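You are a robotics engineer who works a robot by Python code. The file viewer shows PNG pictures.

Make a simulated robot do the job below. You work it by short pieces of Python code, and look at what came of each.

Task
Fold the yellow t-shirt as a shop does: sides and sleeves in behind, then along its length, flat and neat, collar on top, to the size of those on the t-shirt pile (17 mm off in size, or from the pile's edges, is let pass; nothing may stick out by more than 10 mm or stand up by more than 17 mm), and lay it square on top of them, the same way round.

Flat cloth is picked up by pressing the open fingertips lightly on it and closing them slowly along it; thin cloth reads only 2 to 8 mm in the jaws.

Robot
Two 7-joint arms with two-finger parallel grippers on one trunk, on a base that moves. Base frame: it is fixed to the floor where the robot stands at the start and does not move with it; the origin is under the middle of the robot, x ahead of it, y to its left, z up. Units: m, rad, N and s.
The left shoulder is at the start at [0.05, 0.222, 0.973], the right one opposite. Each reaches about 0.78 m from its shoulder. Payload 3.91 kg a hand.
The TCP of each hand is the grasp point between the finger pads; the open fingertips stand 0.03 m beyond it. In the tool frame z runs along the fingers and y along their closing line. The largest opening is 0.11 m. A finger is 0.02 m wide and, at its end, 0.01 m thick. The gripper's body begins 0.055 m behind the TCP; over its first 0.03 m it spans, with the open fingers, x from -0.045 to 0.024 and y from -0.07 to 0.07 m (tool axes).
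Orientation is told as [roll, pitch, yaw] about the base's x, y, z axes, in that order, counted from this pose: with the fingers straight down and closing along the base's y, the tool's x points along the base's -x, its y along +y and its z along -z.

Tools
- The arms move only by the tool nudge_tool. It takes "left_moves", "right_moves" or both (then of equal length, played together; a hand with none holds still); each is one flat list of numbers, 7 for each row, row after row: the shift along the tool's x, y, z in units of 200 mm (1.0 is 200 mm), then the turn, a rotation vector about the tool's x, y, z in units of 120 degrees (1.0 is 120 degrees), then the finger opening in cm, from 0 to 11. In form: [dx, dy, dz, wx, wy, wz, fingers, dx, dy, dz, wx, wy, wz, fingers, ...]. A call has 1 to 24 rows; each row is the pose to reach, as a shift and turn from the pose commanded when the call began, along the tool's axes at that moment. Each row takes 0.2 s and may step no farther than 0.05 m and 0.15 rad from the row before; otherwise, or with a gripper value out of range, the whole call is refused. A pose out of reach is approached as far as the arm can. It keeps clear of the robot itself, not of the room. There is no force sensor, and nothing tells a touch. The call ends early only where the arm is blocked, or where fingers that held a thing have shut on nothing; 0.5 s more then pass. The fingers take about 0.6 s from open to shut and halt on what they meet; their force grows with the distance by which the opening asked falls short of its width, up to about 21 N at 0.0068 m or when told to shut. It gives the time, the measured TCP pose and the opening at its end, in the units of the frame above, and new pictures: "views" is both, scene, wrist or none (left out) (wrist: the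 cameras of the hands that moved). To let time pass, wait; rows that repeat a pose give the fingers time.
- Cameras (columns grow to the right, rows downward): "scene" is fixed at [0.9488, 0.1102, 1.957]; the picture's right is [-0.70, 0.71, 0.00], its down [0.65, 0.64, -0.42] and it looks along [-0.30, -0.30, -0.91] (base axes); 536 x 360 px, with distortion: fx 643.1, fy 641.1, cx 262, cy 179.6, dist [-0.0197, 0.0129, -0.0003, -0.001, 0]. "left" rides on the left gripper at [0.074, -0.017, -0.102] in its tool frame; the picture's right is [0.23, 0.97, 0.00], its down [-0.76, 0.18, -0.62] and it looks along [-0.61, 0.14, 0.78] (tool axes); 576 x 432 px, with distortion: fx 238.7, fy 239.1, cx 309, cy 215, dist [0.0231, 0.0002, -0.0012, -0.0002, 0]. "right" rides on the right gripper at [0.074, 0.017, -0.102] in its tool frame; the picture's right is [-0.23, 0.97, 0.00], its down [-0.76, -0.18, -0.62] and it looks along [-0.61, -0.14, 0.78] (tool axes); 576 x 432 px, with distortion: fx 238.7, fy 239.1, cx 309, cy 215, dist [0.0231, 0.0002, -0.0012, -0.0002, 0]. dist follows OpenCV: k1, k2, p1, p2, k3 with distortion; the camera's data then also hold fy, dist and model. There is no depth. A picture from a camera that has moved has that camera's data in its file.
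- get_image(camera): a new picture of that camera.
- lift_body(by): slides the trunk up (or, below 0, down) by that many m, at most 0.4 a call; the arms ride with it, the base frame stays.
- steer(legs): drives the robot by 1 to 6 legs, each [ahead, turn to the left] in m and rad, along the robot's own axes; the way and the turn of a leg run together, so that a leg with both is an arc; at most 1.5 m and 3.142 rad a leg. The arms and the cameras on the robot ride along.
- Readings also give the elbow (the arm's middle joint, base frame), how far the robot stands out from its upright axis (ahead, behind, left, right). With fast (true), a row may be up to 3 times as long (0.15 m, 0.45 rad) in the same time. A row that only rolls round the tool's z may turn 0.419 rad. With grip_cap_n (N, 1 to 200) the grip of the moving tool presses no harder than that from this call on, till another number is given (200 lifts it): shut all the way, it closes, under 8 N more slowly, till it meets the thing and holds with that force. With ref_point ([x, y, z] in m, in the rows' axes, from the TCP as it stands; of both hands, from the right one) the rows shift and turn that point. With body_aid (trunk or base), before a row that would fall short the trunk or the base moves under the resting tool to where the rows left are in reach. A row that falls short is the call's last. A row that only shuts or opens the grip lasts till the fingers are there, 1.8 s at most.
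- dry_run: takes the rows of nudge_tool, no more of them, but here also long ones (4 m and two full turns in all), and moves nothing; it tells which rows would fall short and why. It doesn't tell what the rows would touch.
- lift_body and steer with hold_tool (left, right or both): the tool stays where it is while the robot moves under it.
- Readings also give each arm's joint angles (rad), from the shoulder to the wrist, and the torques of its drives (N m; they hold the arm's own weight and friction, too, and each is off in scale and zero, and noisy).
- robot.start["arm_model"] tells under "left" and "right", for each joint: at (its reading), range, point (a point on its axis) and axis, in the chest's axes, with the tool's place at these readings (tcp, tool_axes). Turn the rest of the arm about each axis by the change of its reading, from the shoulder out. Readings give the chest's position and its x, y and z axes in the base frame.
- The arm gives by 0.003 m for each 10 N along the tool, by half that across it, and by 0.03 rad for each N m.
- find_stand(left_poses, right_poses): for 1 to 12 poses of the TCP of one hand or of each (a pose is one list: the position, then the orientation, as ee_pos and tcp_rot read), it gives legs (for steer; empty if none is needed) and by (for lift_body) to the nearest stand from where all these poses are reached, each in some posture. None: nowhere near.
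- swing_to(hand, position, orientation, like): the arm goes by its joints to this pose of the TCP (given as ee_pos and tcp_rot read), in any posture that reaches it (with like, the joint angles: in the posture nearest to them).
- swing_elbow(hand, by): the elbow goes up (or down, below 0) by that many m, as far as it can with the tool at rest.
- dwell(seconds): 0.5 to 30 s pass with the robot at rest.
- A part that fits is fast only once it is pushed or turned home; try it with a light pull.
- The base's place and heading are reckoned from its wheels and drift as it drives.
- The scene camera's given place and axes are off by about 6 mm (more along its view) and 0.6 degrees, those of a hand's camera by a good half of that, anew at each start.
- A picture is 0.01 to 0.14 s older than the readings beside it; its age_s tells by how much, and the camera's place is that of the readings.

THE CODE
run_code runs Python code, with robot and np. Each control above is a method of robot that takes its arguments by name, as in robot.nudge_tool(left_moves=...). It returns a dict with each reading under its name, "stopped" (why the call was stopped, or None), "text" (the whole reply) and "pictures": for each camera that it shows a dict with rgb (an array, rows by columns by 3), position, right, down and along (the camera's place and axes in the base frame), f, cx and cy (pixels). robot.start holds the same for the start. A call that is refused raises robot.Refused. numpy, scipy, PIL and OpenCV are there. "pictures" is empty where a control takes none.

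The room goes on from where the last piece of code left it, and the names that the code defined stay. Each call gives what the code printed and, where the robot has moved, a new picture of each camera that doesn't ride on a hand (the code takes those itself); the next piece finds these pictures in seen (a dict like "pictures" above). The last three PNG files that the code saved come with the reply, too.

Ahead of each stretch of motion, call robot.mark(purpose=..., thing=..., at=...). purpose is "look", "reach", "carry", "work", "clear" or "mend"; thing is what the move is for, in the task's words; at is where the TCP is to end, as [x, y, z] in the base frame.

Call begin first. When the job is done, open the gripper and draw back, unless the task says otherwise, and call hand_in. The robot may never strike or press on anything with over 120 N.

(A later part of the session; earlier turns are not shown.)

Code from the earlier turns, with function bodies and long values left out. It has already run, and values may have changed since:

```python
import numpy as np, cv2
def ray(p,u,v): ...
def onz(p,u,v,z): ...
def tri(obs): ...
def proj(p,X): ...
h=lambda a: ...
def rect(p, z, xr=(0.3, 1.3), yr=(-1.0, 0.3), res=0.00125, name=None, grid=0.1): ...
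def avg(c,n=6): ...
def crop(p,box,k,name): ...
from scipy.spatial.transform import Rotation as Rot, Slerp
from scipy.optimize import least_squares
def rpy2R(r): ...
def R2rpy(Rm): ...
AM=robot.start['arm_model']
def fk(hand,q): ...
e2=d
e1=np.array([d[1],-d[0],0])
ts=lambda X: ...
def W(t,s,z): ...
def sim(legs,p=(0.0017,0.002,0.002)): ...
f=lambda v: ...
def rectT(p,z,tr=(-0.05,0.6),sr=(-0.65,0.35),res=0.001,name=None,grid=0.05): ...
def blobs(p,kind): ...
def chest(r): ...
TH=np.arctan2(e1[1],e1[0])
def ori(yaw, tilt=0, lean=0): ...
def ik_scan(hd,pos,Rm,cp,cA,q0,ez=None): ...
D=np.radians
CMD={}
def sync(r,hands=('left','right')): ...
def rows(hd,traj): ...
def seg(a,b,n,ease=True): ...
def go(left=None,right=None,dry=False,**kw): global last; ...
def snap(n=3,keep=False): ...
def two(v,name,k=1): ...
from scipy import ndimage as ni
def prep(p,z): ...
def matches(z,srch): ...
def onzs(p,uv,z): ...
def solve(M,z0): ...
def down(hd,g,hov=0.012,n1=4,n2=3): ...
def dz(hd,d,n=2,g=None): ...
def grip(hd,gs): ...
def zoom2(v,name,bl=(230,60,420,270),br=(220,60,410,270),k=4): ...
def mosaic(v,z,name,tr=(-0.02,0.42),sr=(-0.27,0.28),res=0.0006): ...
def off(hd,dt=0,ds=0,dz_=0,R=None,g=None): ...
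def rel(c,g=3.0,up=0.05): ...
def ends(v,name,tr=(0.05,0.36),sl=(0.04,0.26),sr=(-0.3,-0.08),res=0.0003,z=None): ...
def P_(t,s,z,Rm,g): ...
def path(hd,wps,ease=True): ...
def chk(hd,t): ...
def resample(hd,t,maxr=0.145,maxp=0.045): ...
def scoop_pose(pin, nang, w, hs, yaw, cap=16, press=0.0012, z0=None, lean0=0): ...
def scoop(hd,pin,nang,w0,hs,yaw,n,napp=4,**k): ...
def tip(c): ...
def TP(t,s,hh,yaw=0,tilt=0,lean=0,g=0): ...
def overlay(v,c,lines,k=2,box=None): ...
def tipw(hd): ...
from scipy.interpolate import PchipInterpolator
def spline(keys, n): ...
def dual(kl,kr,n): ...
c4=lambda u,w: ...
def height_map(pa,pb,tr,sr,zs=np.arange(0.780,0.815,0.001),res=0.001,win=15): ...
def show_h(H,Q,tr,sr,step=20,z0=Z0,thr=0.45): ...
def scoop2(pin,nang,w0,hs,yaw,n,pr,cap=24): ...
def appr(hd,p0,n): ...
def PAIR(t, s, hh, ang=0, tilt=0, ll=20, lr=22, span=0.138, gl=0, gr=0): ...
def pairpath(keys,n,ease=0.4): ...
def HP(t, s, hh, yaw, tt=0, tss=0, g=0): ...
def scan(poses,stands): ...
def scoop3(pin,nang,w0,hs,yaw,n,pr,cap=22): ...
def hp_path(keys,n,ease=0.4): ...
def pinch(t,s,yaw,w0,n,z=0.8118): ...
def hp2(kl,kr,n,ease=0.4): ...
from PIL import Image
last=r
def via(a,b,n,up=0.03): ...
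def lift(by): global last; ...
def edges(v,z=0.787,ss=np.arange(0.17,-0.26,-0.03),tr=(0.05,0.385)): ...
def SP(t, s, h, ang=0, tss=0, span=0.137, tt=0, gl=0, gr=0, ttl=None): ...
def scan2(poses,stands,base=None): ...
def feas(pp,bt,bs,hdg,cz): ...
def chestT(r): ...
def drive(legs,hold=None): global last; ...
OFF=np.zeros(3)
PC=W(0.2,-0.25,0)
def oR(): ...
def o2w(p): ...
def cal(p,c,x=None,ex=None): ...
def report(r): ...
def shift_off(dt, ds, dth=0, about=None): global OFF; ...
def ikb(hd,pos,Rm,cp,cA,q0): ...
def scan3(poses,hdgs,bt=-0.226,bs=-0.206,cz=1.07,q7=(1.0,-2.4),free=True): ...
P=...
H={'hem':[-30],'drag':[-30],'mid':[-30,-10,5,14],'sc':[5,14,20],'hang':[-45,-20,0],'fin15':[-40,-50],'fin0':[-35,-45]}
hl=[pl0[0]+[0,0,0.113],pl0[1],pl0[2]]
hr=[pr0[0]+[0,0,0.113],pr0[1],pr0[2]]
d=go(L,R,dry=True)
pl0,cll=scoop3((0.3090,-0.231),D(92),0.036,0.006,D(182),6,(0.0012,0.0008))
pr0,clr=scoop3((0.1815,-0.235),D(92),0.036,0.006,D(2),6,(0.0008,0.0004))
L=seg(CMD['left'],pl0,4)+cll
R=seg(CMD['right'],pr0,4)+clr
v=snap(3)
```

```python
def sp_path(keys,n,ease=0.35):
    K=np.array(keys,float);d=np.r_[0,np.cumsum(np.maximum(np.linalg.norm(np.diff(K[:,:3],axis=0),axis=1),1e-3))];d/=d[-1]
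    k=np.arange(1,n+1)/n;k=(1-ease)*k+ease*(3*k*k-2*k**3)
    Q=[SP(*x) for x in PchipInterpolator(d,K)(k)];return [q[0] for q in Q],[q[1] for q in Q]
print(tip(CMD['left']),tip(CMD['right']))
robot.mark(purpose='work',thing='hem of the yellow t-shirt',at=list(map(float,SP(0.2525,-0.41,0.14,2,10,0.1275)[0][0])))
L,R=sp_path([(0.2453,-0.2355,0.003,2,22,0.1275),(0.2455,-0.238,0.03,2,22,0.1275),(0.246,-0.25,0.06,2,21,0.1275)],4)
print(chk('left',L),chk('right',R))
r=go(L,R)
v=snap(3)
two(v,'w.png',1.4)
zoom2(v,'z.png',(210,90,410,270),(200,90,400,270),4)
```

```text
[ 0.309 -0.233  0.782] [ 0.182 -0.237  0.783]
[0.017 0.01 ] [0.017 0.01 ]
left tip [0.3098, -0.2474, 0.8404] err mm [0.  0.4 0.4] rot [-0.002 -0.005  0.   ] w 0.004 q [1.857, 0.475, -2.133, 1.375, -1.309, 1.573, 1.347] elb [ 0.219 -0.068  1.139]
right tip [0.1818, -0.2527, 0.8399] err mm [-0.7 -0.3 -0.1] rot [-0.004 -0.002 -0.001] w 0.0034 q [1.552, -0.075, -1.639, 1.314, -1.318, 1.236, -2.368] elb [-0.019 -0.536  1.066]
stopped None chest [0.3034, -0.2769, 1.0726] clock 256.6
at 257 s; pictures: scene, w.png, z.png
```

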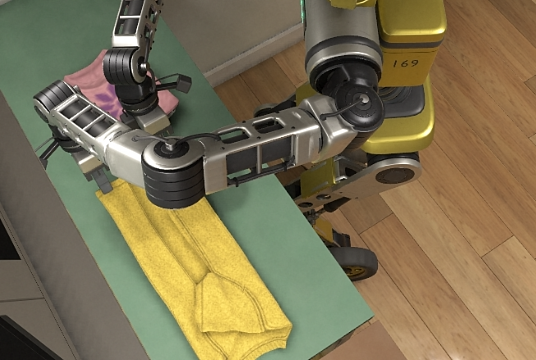

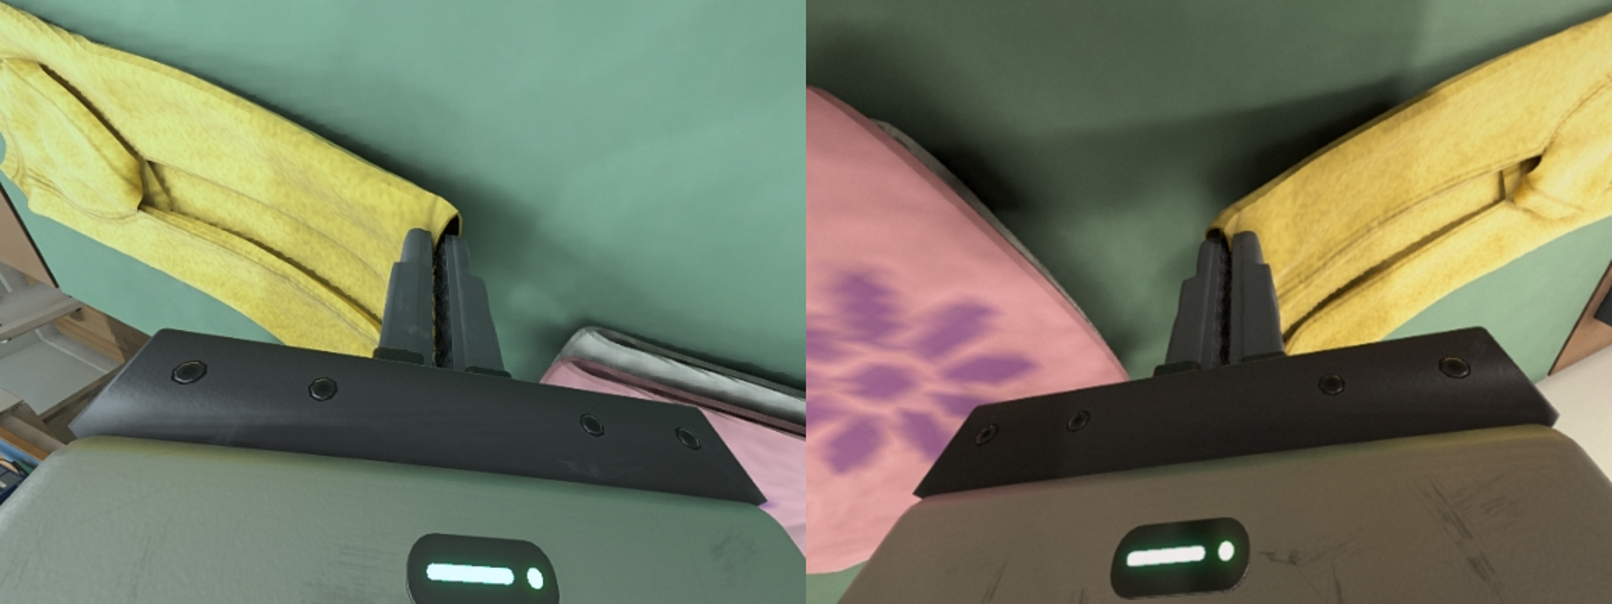

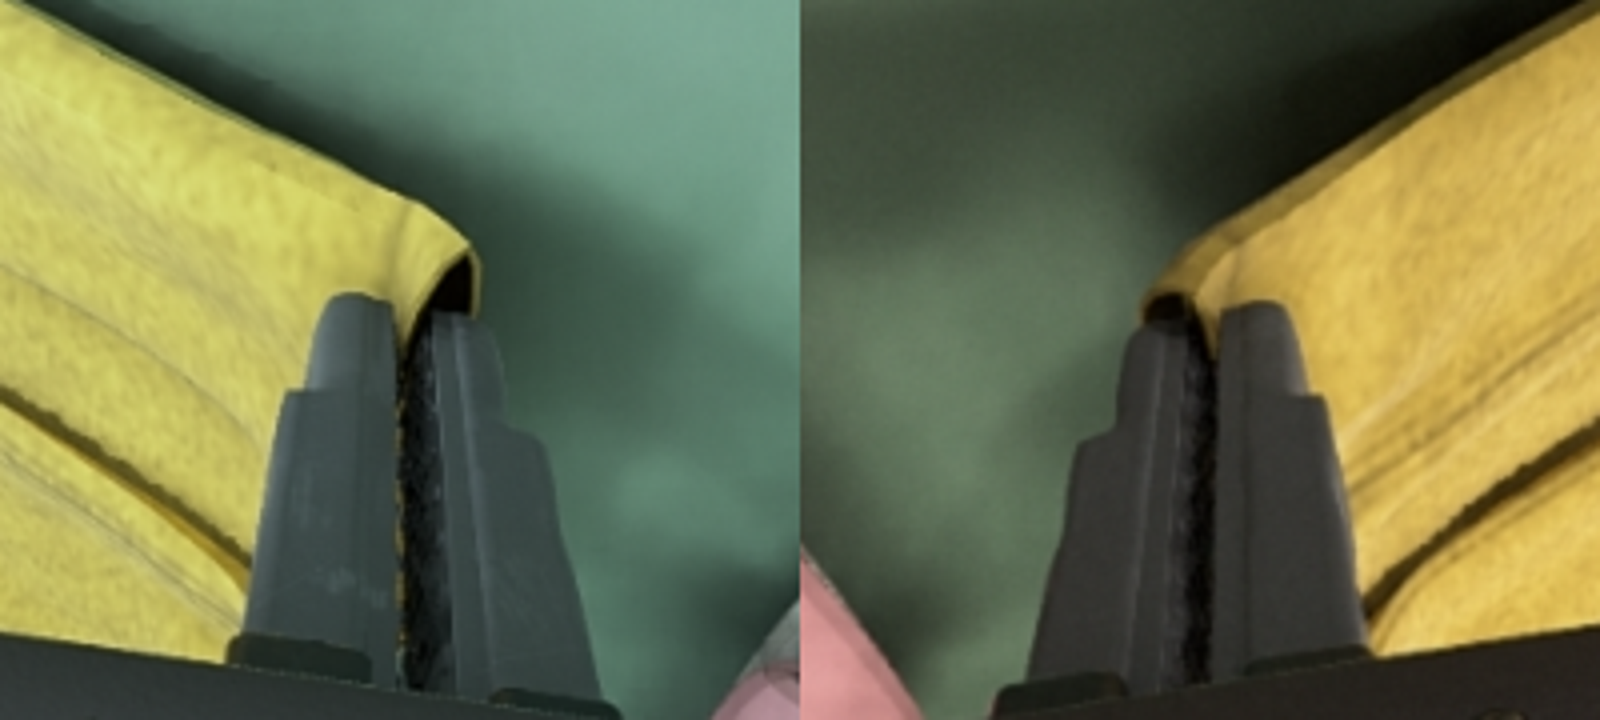

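```python
L,R=sp_path([(0.246,-0.25,0.06,2,21,0.1275),(0.248,-0.30,0.105,2,19,0.1275),(0.2505,-0.36,0.13,2,14,0.1275),(0.2525,-0.41,0.14,2,10,0.1275)],12)
d=go(L,R,dry=True)
if 'every row' in d['text']:
    r=go(L,R)
    v=snap(3)
    two(v,'w.png',1.4)
    mosaic(v,0.787,'m.png',(0.05,0.38),(-0.5,0.15),0.0006)
```

```text
every row is in reach
left tip [0.3157, -0.407, 0.9203] err mm [-0.4  1.   0.4] rot [-0.002 -0.002  0.   ] w 0.0038 q [1.822, 0.04, -1.955, 0.696, -1.196, 1.693, 1.162] elb [ 0.177 -0.192  1.139]
right tip [0.1878, -0.4122, 0.9199] err mm [-1.   0.2 -0.1] rot [ 0.    -0.002  0.004] w 0.0034 q [1.747, 0.173, -1.611, 1.309, -1.255, 1.511, -2.578] elb [-0.059 -0.597  1.123]
stopped None chest [0.3034, -0.2769, 1.072] clock 259.7
at 260 s; pictures: scene, w.png, m.png
```

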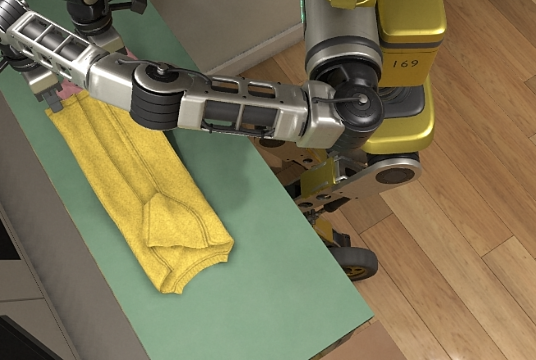

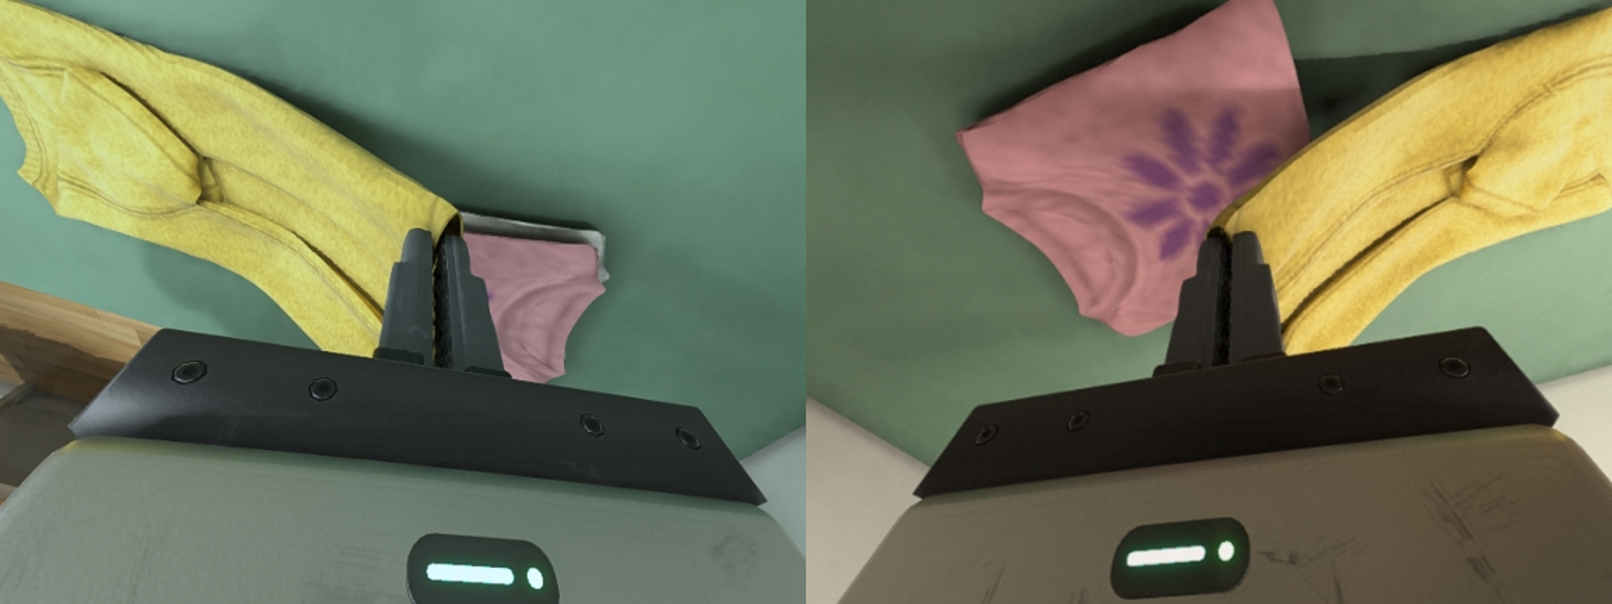

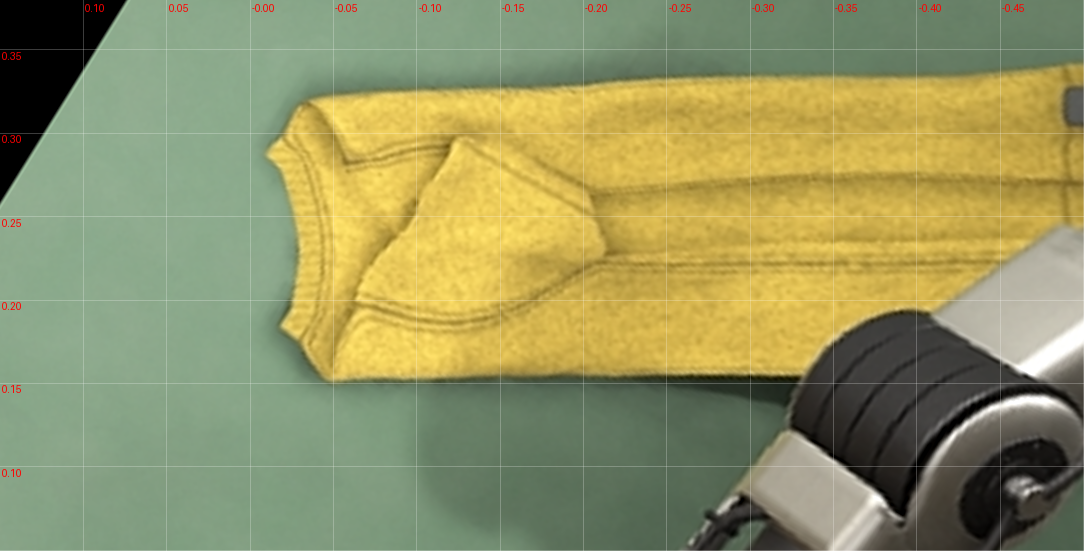

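```python
robot.mark(purpose='work',thing='hem half of the yellow t-shirt',at=list(map(float,SP(0.2365,-0.064,0.025,4,-10,0.1275)[0][0])))
L,R=sp_path([(0.2525,-0.41,0.14,2,10,0.1275),(0.25,-0.35,0.16,2,8,0.1275),(0.247,-0.29,0.176,2,5,0.1275),(0.2445,-0.245,0.18,2.3,2,0.1275)],10)
d=go(L,R,dry=True)
scan3({'m':[L[-1],R[-1]],'e':SP(0.2365,-0.064,0.025,4,-5,0.1275)},{'m':[-30,0,3],'e':[0,3,8]})
```

```text
every row is in reach
m -30 l [ 2.04  0.74 -1.89  1.54 -1.24  1.62  1.31] e0/0.00 | r [ 1.95 -0.28 -1.64  1.13 -1.15  1.55 -2.3 ] e0/0.00
m 0 l [ 1.88 -0.16 -1.8   0.7  -1.19  1.66  0.88] e0/0.00 | r [ 2.    0.4  -1.73  1.72 -1.17  1.5  -1.9 ] e0/0.00
m 3 l [ 1.86 -0.27 -1.79  0.55 -1.19  1.68  0.8 ] e0/0.00 | r [ 2.01  0.47 -1.74  1.78 -1.17  1.5  -1.87] e0/0.00
e 0 l [ 1.7   0.51 -1.94  1.36 -1.33  1.24  0.86] e0/0.00 | r [ 1.67 -0.3  -1.88  1.13 -1.35  1.4  -1.82] e0/0.00
e 3 l [ 1.68  0.43 -1.92  1.29 -1.32  1.25  0.82] e0/0.00 | r [ 1.68 -0.23 -1.88  1.2  -1.36  1.39 -1.77] e0/0.00
e 8 l [ 1.66  0.28 -1.9   1.16 -1.3   1.27  0.75] e0/0.00 | r [ 1.7  -0.12 -1.89  1.31 -1.36  1.37 -1.7 ] e0/0.00
at 260 s; pictures: scene
```

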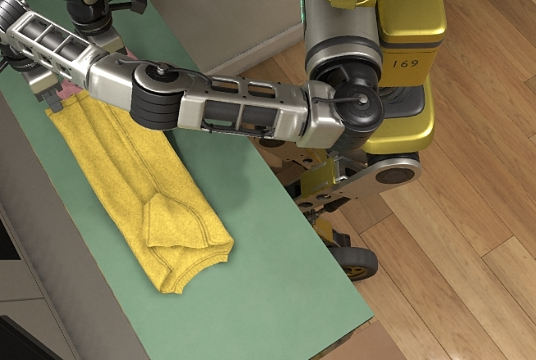

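```python
r=go(L,R)
r=drive([(0,32.5)],'both')
v=snap(3)
two(v,'w.png',1.4)
mosaic(v,0.787,'m.png',(0.05,0.38),(-0.5,0.15),0.0006)
```

```text
left tip [0.3079, -0.2421, 0.96] err mm [-0.3  0.4  0. ] rot [-0.001 -0.005  0.004] w 0.0038 q [2.094, 0.744, -1.979, 1.555, -1.208, 1.574, 1.304] elb [0.201 0.019 1.181]
right tip [0.1798, -0.2472, 0.9596] err mm [-1.   0.6 -0.4] rot [-0.003 -0.004  0.006] w 0.0034 q [1.89, -0.286, -1.569, 1.138, -1.236, 1.59, -2.285] elb [-0.014 -0.468  1.16 ]
stopped None chest [0.3033, -0.2771, 1.0718] clock 262.5
left tip [0.3079, -0.2412, 0.9602] err mm [-0.1  1.3  0.2] rot [-0.002 -0.002  0.002] w 0.0038 q [1.88, -0.232, -1.827, 0.618, -1.157, 1.656, 0.826] elb [ 0.092 -0.059  1.154]
right tip [0.1799, -0.247, 0.9597] err mm [-0.8  0.8 -0.3] rot [-0.002 -0.002  0.004] w 0.0034 q [1.943, 0.459, -1.662, 1.77, -1.222, 1.548, -1.85] elb [ 0.095 -0.53   1.17 ]
stopped None chest [0.3034, -0.2768, 1.0716] clock 268.2
base [-0.226 -0.206  1.072] 2.197948931992593
at 268 s; pictures: scene, w.png, m.png
```

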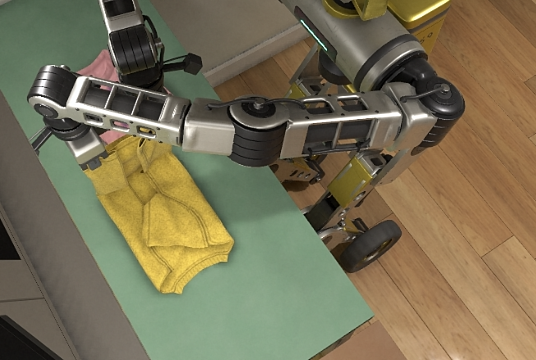

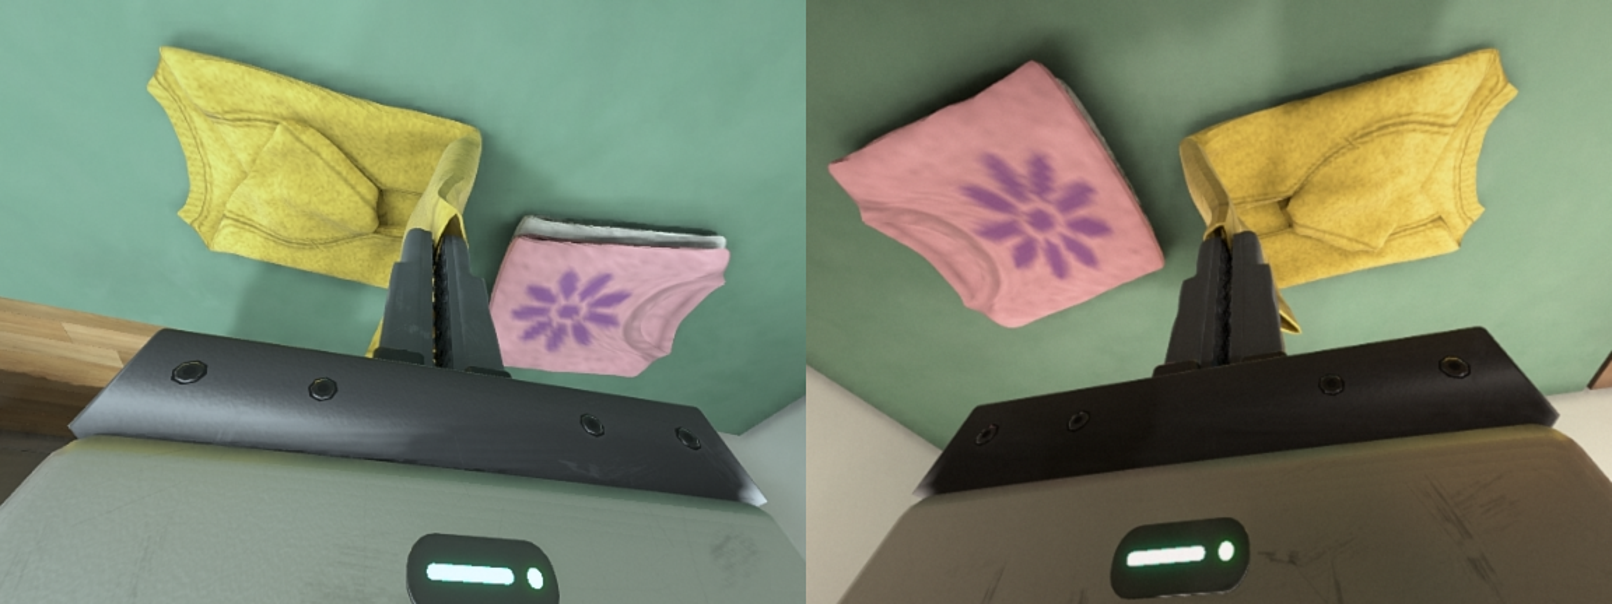

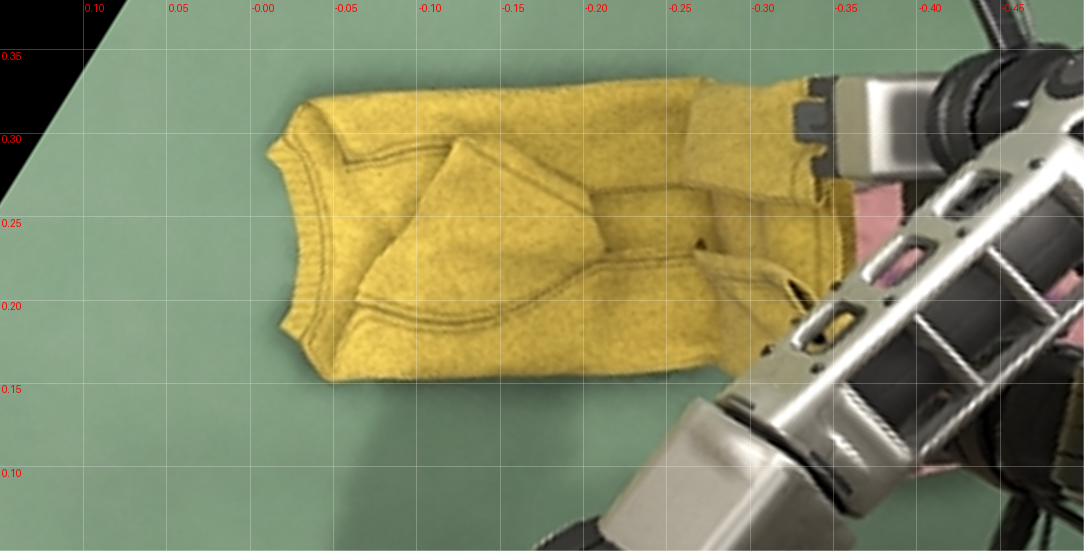

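```python
pl=cal(v['left'],'left');pr=cal(v['right'],'right');ps=cal(v['scene'],'scene')
ims=[np.array(rectT(p,0.787,(0.12,0.36),(-0.16,0.02),0.0004,grid=0.02)) for p in (pl,ps,pr)]
Image.fromarray(np.hstack(ims)).save('e.png')
def reg(pa,pb,z,tr,sr,res=0.0005,rng=0.02):
    # shift (dt,ds) to add to what pa sees so that it matches pb
    def F(p,tr,sr):
        a=np.array(rectT(p,z,tr,sr,res,grid=0)).astype(np.float32)+1
        c=np.stack([(a[...,0]-a[...,1])/a.sum(2),np.log(a.sum(2))*0.15],-1)
        return np.stack([ni.gaussian_filter(c[...,i],2)-ni.gaussian_filter(c[...,i],14) for i in range(2)],-1).astype(np.float32)
    A=F(pa,tr,sr);B=F(pb,(tr[0]-rng,tr[1]+rng),(sr[0]-rng,sr[1]+rng))
    M=cv2.matchTemplate(B,A,cv2.TM_CCOEFF_NORMED);i,j=np.unravel_index(M.argmax(),M.shape)
    return round(rng-i*res,4),round(rng-j*res,4),round(float(M.max()),2)
print(reg(pl,ps,0.786,(0.16,0.30),(-0.05,0.0)),reg(pr,ps,0.786,(0.16,0.30),(-0.05,0.0)))
print('pile',ts(onz(pl,570/1.4,311/1.4,0.813)),ts(onz(pr,(1041-806)/1.4,218/1.4,0.813)))
```

```text
(np.float64(0.0), np.float64(0.0005), 0.66) (np.float64(0.0025), np.float64(0.0), 0.71)
pile [ 0.2   -0.418  0.813] [ 0.197 -0.416  0.813]
at 268 s; pictures: e.png
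```

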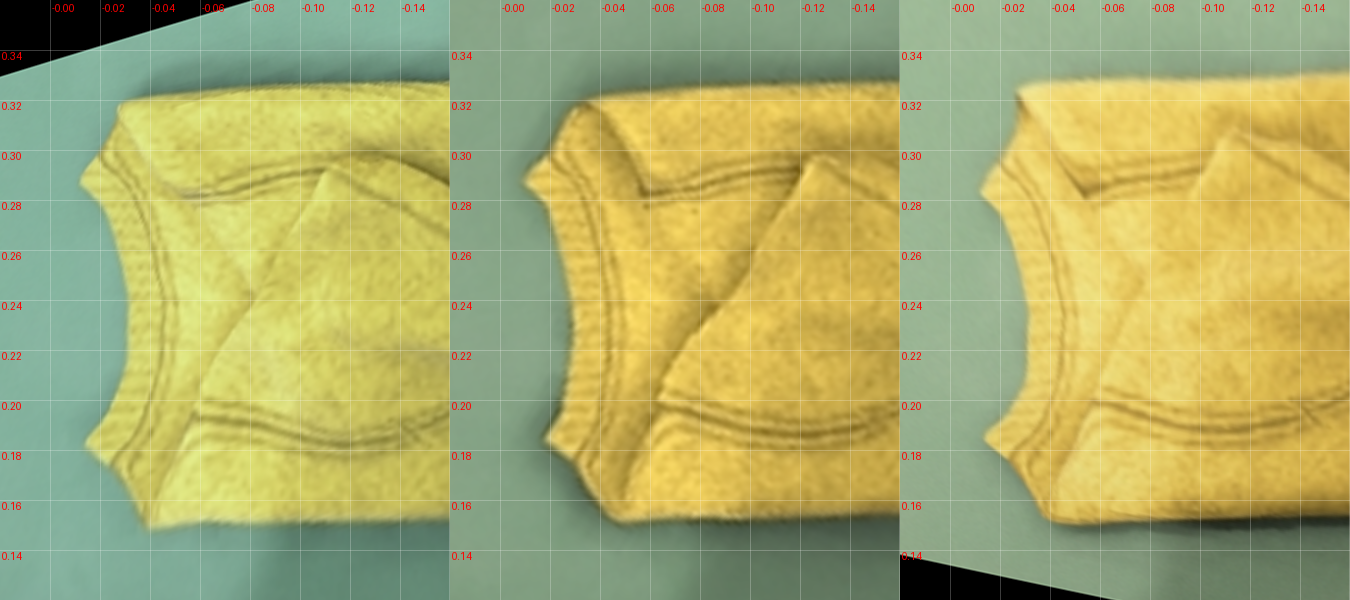

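```python
L,R=sp_path([(0.2445,-0.245,0.18,2.3,2,0.1275),(0.2425,-0.19,0.174,2.6,-1,0.1275),(0.24,-0.135,0.146,3,-4,0.1275),(0.238,-0.095,0.102,3.3,-7,0.1275),(0.237,-0.075,0.052,3.5,-9,0.1275)],13)
d=go(L,R,dry=True)
if 'every row' in d['text']:
    r=go(L,R)
    v=snap(3)
    two(v,'w.png',1.4)
    mosaic(v,0.795,'m.png',(0.05,0.38),(-0.4,0.1),0.0005)
```

```text
every row is in reach
left tip [0.3001, -0.0696, 0.8322] err mm [-0.3  1.7  0.2] rot [-0.003 -0.005  0.005] w 0.0038 q [1.71, 0.483, -1.874, 1.337, -1.286, 1.248, 0.817] elb [0.081 0.15  1.103]
right tip [0.1731, -0.078, 0.8322] err mm [0.  1.  0.2] rot [-0.002  0.002 -0.   ] w 0.0034 q [1.721, -0.265, -1.845, 1.162, -1.339, 1.501, -1.784] elb [ 0.108 -0.319  1.109]
stopped None chest [0.3034, -0.2769, 1.0715] clock 272.1
at 273 s; pictures: scene, w.png, m.png
```

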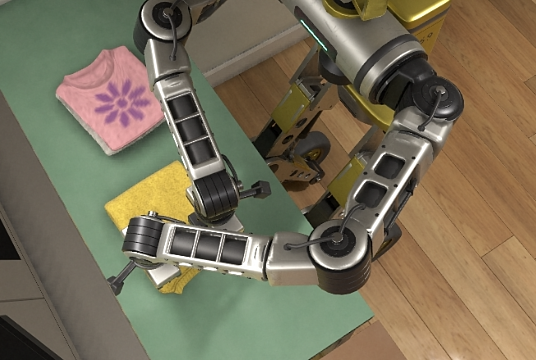

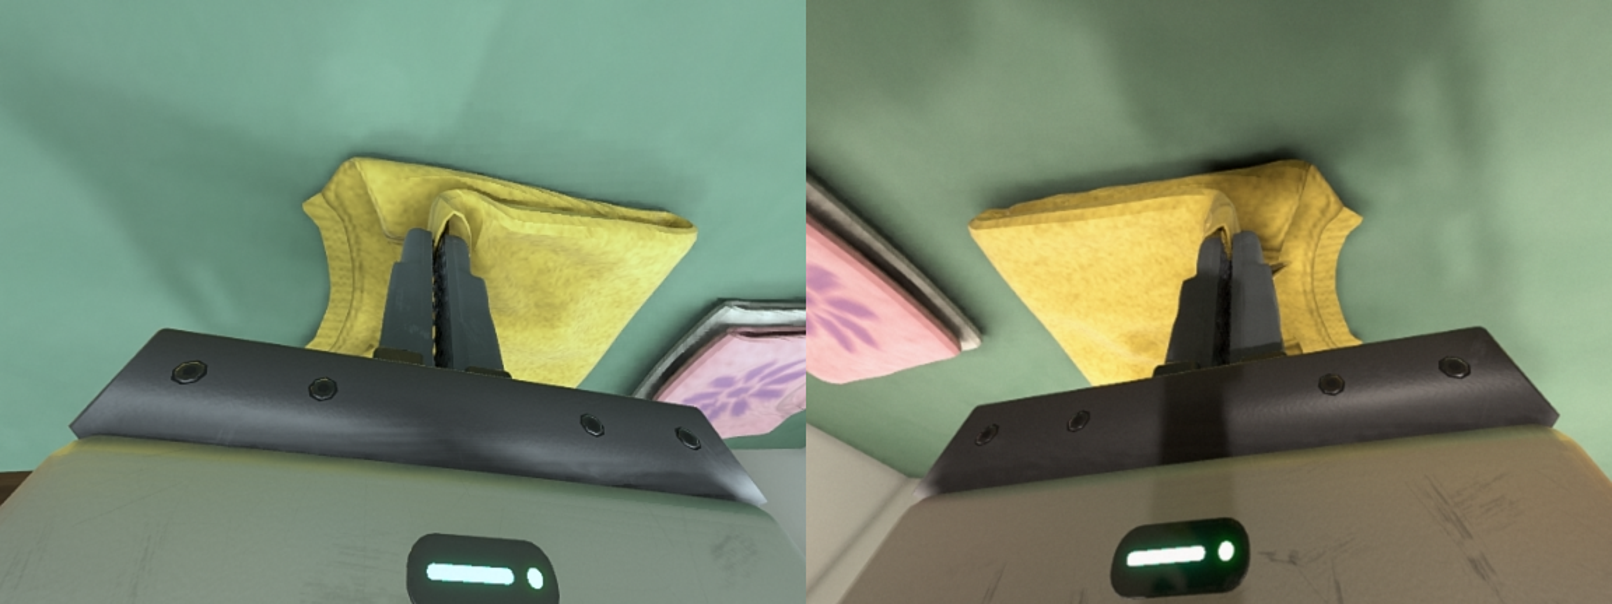

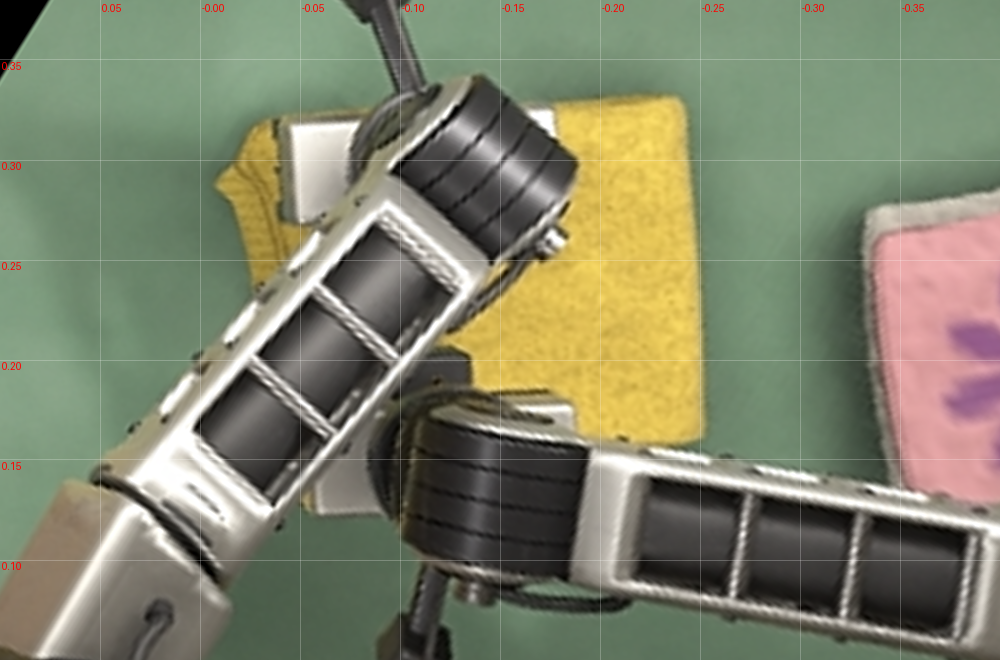

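```python
L,R=sp_path([(0.237,-0.075,0.052,3.5,-9,0.1275),(0.2367,-0.066,0.037,3.7,-8,0.1275),(0.2365,-0.060,0.021,3.8,-6,0.1275)],4)
d=go(L,R,dry=True)
if 'every row' in d['text']:
    r=go(L,R)
    v=snap(3)
    zoom2(v,'z.png',(190,70,420,280),(190,70,420,280),4)
    mosaic(v,0.795,'m.png',(0.05,0.38),(-0.4,0.1),0.0005)
    ends(v,'e.png',tr=(0.13,0.36),sl=(-0.14,0.01),sr=(-0.14,0.01),res=0.0003,z=0.793)
```

```text
every row is in reach
left tip [0.2992, -0.0547, 0.8009] err mm [-0.7  1.4 -0.1] rot [-0.004 -0.001 -0.   ] w 0.004 q [1.669, 0.478, -1.911, 1.321, -1.333, 1.227, 0.812] elb [0.084 0.148 1.091]
right tip [0.172, -0.0635, 0.8009] err mm [-0.8  0.9 -0.1] rot [ 0.002 -0.     0.002] w 0.0034 q [1.653, -0.281, -1.871, 1.14, -1.382, 1.414, -1.785] elb [ 0.109 -0.315  1.089]
stopped None chest [0.3033, -0.2769, 1.0716] clock 273.9
at 274 s; pictures: scene, z.png, m.png, e.png
```

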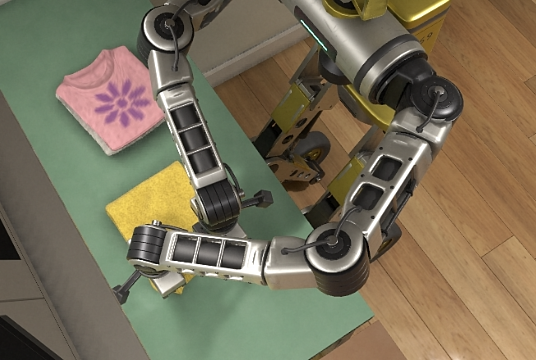

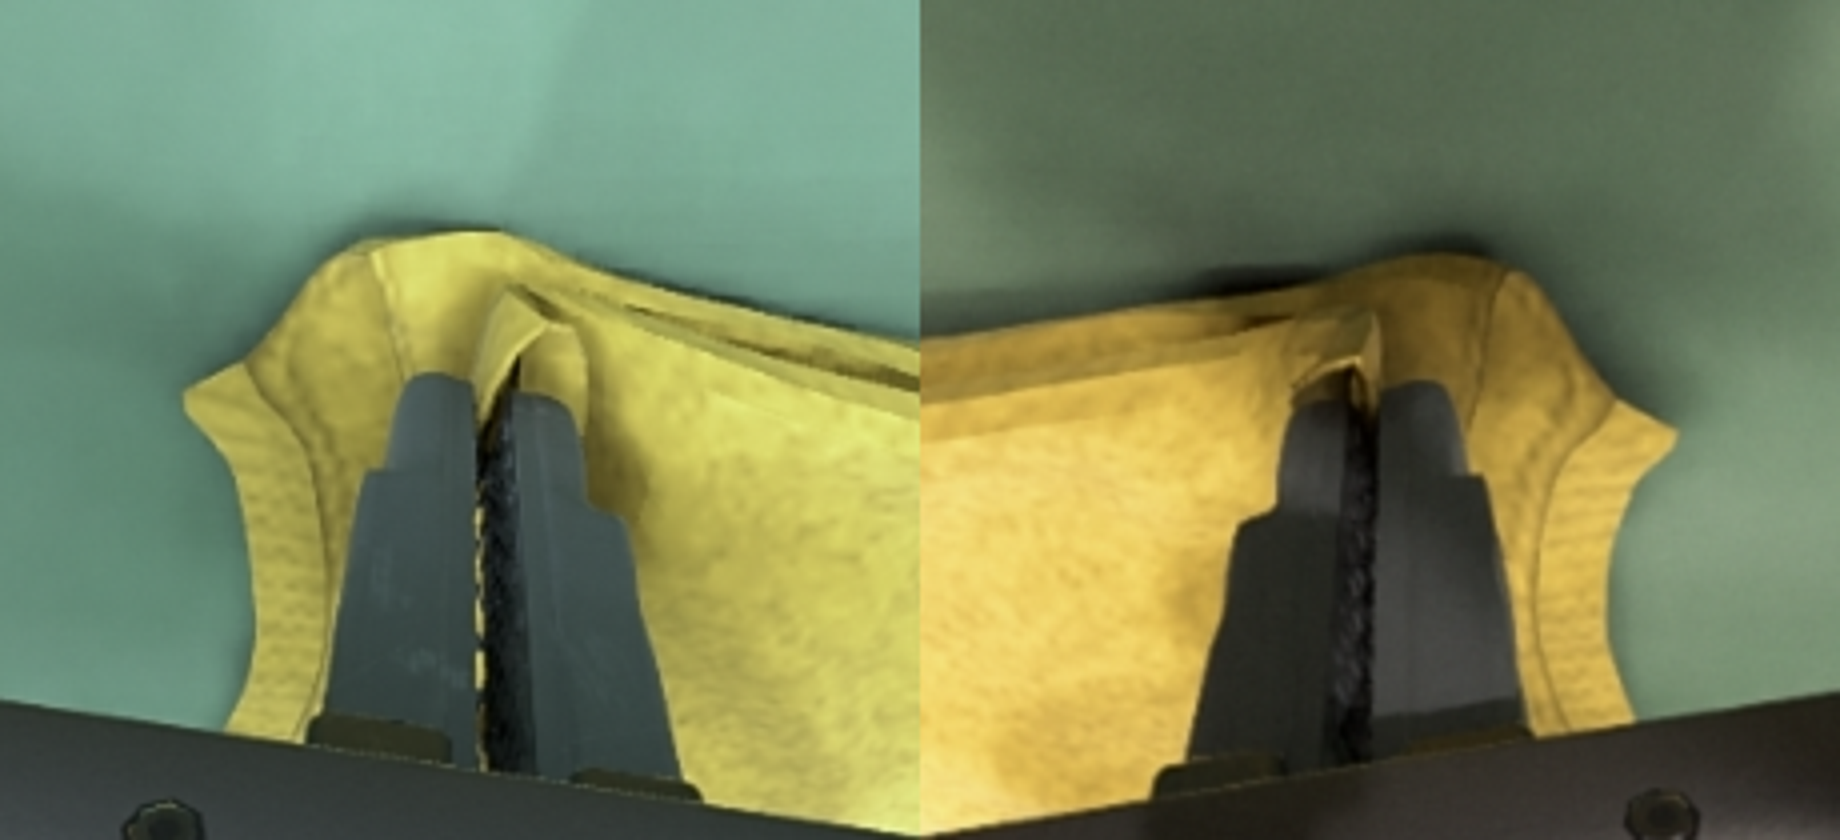

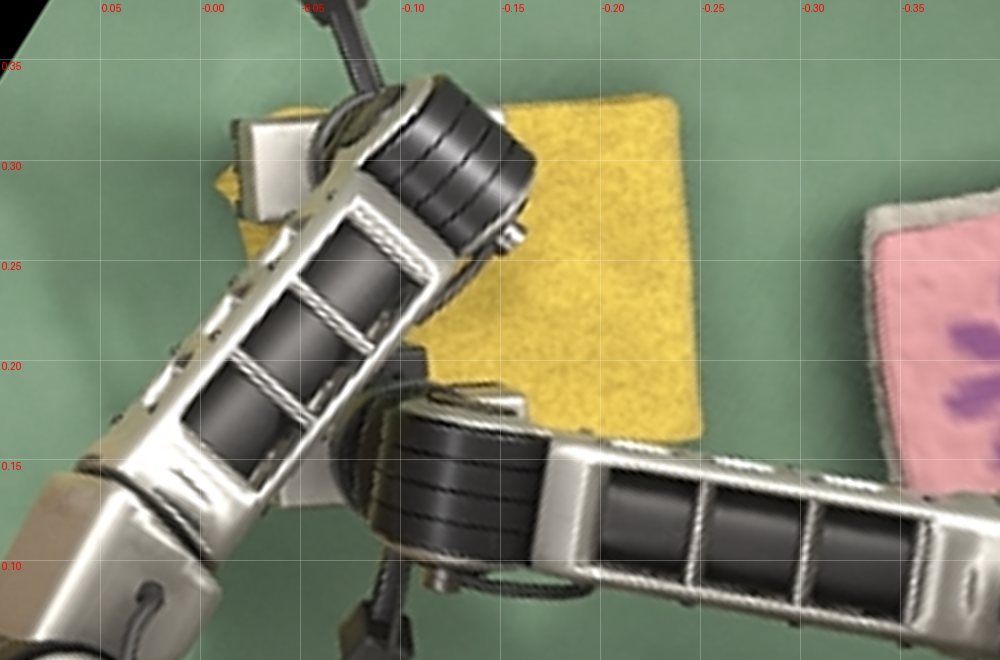

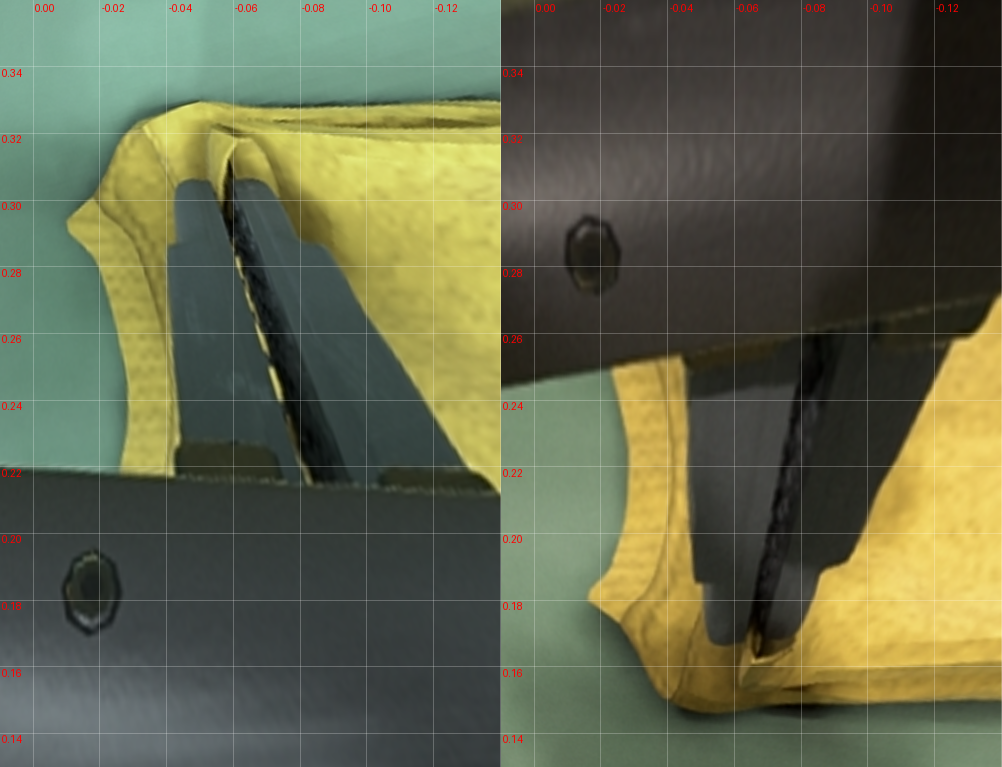

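```python
robot.mark(purpose='clear',thing='hem of the yellow t-shirt',at=list(map(float,SP(0.2355,-0.04,0.07,4,0,0.1275)[0][0])))
A=SP(0.236,-0.049,0.022,3.8,-2,0.1275,0,2.6,2.6);B=SP(0.235,-0.028,0.024,3.8,0,0.1275,0,2.6,2.6);C=SP(0.2355,-0.036,0.075,3.8,0,0.1275,0,4.0,4.0)
L=path('left',[(A[0],4),(B[0],3),(C[0],4)],ease=False);R=path('right',[(A[1],4),(B[1],3),(C[1],4)],ease=False)
d=go(L,R,dry=True)
if 'every row' in d['text']:
    r=go(L,R)
    v=snap(4);VP=v
    two(v,'w.png',1.4)
    ends(v,'e.png',tr=(0.12,0.36),sl=(-0.27,0.01),sr=(-0.27,0.01),res=0.0004,z=0.797)
```

```text
every row is in reach
left tip [0.299, -0.0307, 0.8547] err mm [ 0.1  1.2 -0.3] rot [-0.004 -0.004 -0.   ] w 0.04 q [1.794, 0.483, -1.93, 1.337, -1.318, 1.37, 0.82] elb [0.078 0.15  1.126]
right tip [0.1716, -0.0396, 0.8547] err mm [-0.2  0.6 -0.3] rot [ 0.002 -0.002  0.004] w 0.0403 q [1.724, -0.262, -1.759, 1.15, -1.342, 1.422, -1.792] elb [ 0.109 -0.32   1.112]
stopped None chest [0.3035, -0.2769, 1.0724] clock 276.5
at 276 s; pictures: scene, w.png, e.png
```

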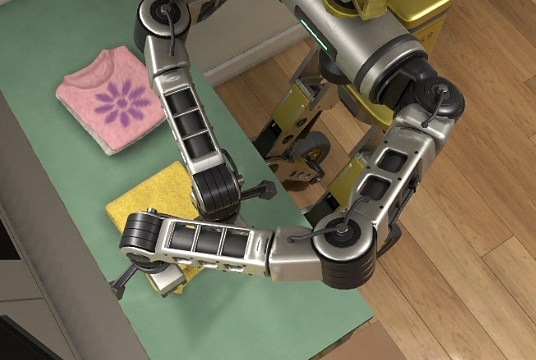

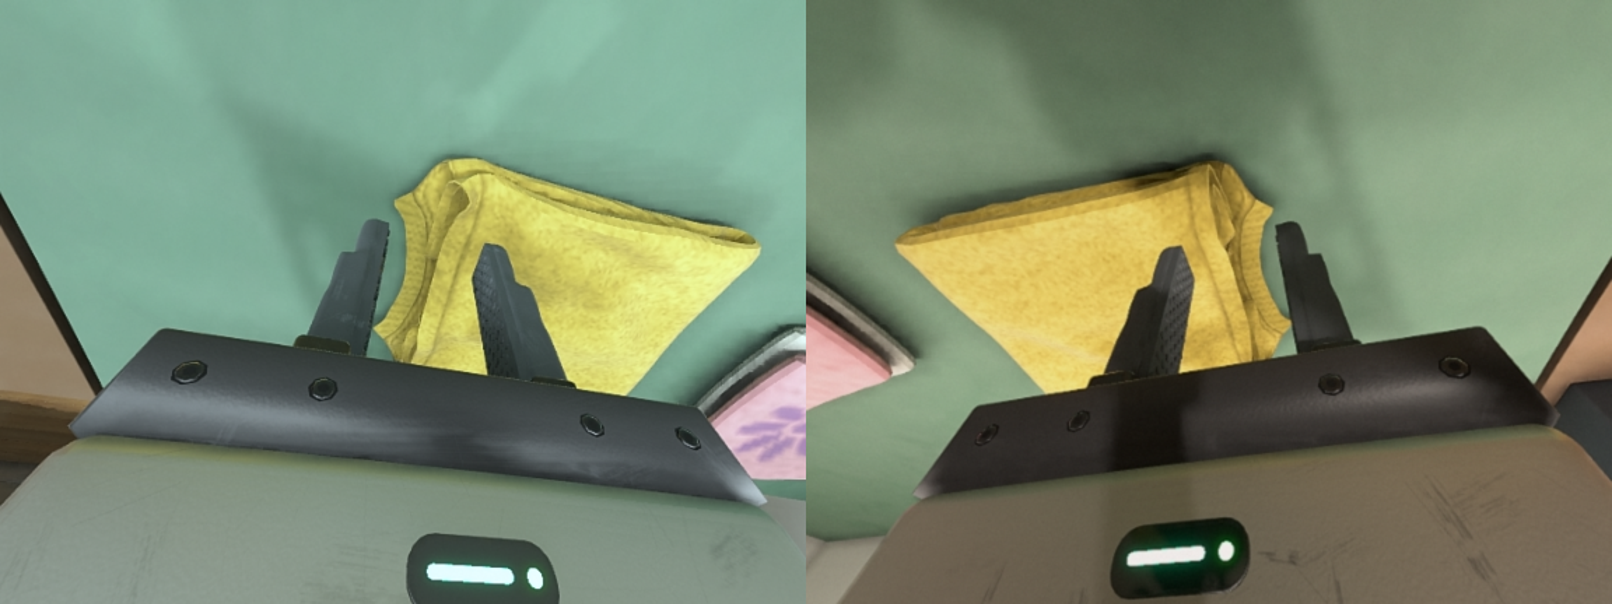

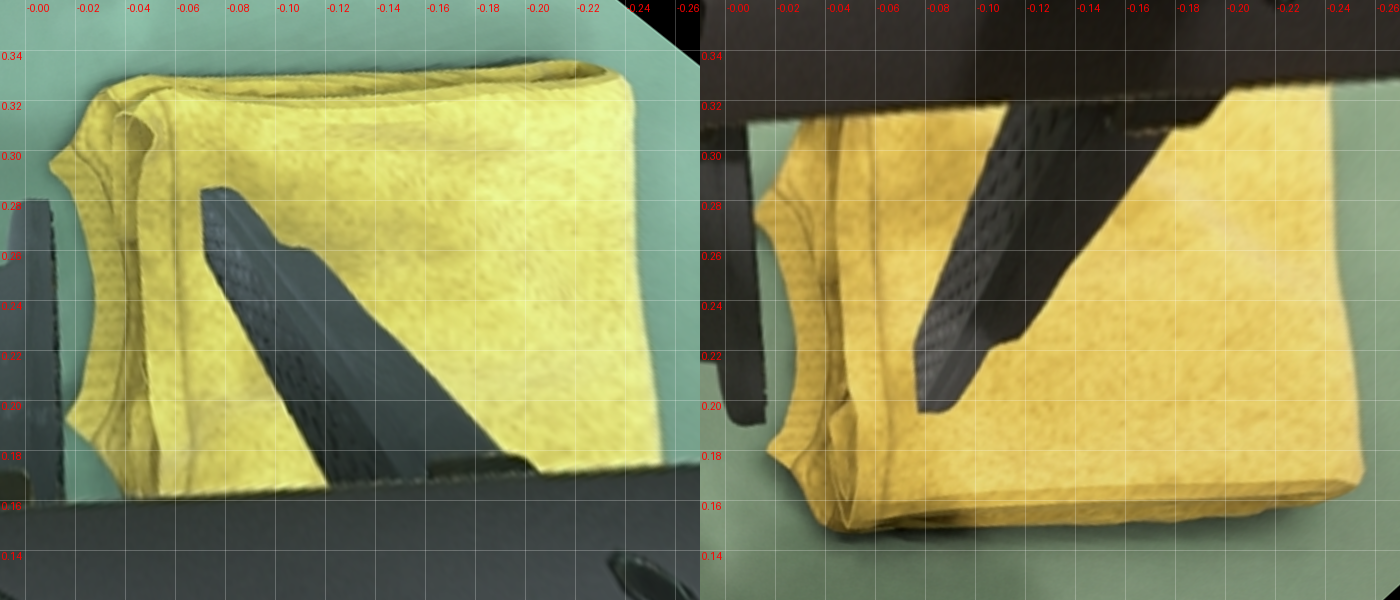

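```python
v=snap(6);VP=v
pl=cal(v['left'],'left');pr=cal(v['right'],'right');ps=cal(v['scene'],'scene')
tr=(0.14,0.34);sr=(-0.26,0.0)
H,Q=height_map(pl,pr,tr,sr,zs=np.arange(0.780,0.825,0.001));show_h(H,Q,tr,sr,step=16,thr=0.4)
zoom2(v,'z.png',(250,90,400,270),(240,90,390,270),6)
mosaic(v,0.8,'m.png',(0.05,0.38),(-0.6,0.05),0.0005)
```

```text
t\s     -8   -24   -40   -56   -72   -88  -104  -120  -136  -152  -168  -184  -200  -216  -232  -248
 332     .     .     7     6     7     8     9     9    11    11     .     0    36    16    15     .
 316     .     .     .     .    13    15    16     .     .     .     .     .     .    16    16    14
 300     .     5    23     .     6     .     .     .     .     .     .    27     .     .    19    19
 284    35     4    22    17    17     .     .     .     .     .    31     .    24    30    26    24
 268    35     2     6    16     .     .     .     .     .     .     .     .    44    35    24    23
 252     3     1     3     3     .     .     .     .     .     .    30    31    44    34    23    22
 236    11     2     2     3     .     .     .     .     .     .    31    32    31    30    26    24
 220     0     3     3     8     .     .     .     .     .     .     .     .     .    29    28    26
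 204    31     6    15    16     0     .     .     .     .     .     .     .     .    27    28    20
 188     .     8    15    22     7     .     .     .     .     .     .     .    33     .    14    14
 172     .     9     8    17    15    16    16     .     .     .     .     .     .    14    14    13
 156     .     .     .     9    11    12    12     6     .     7     .     .     .     .    10    13
at 276 s; pictures: z.png, m.png
```

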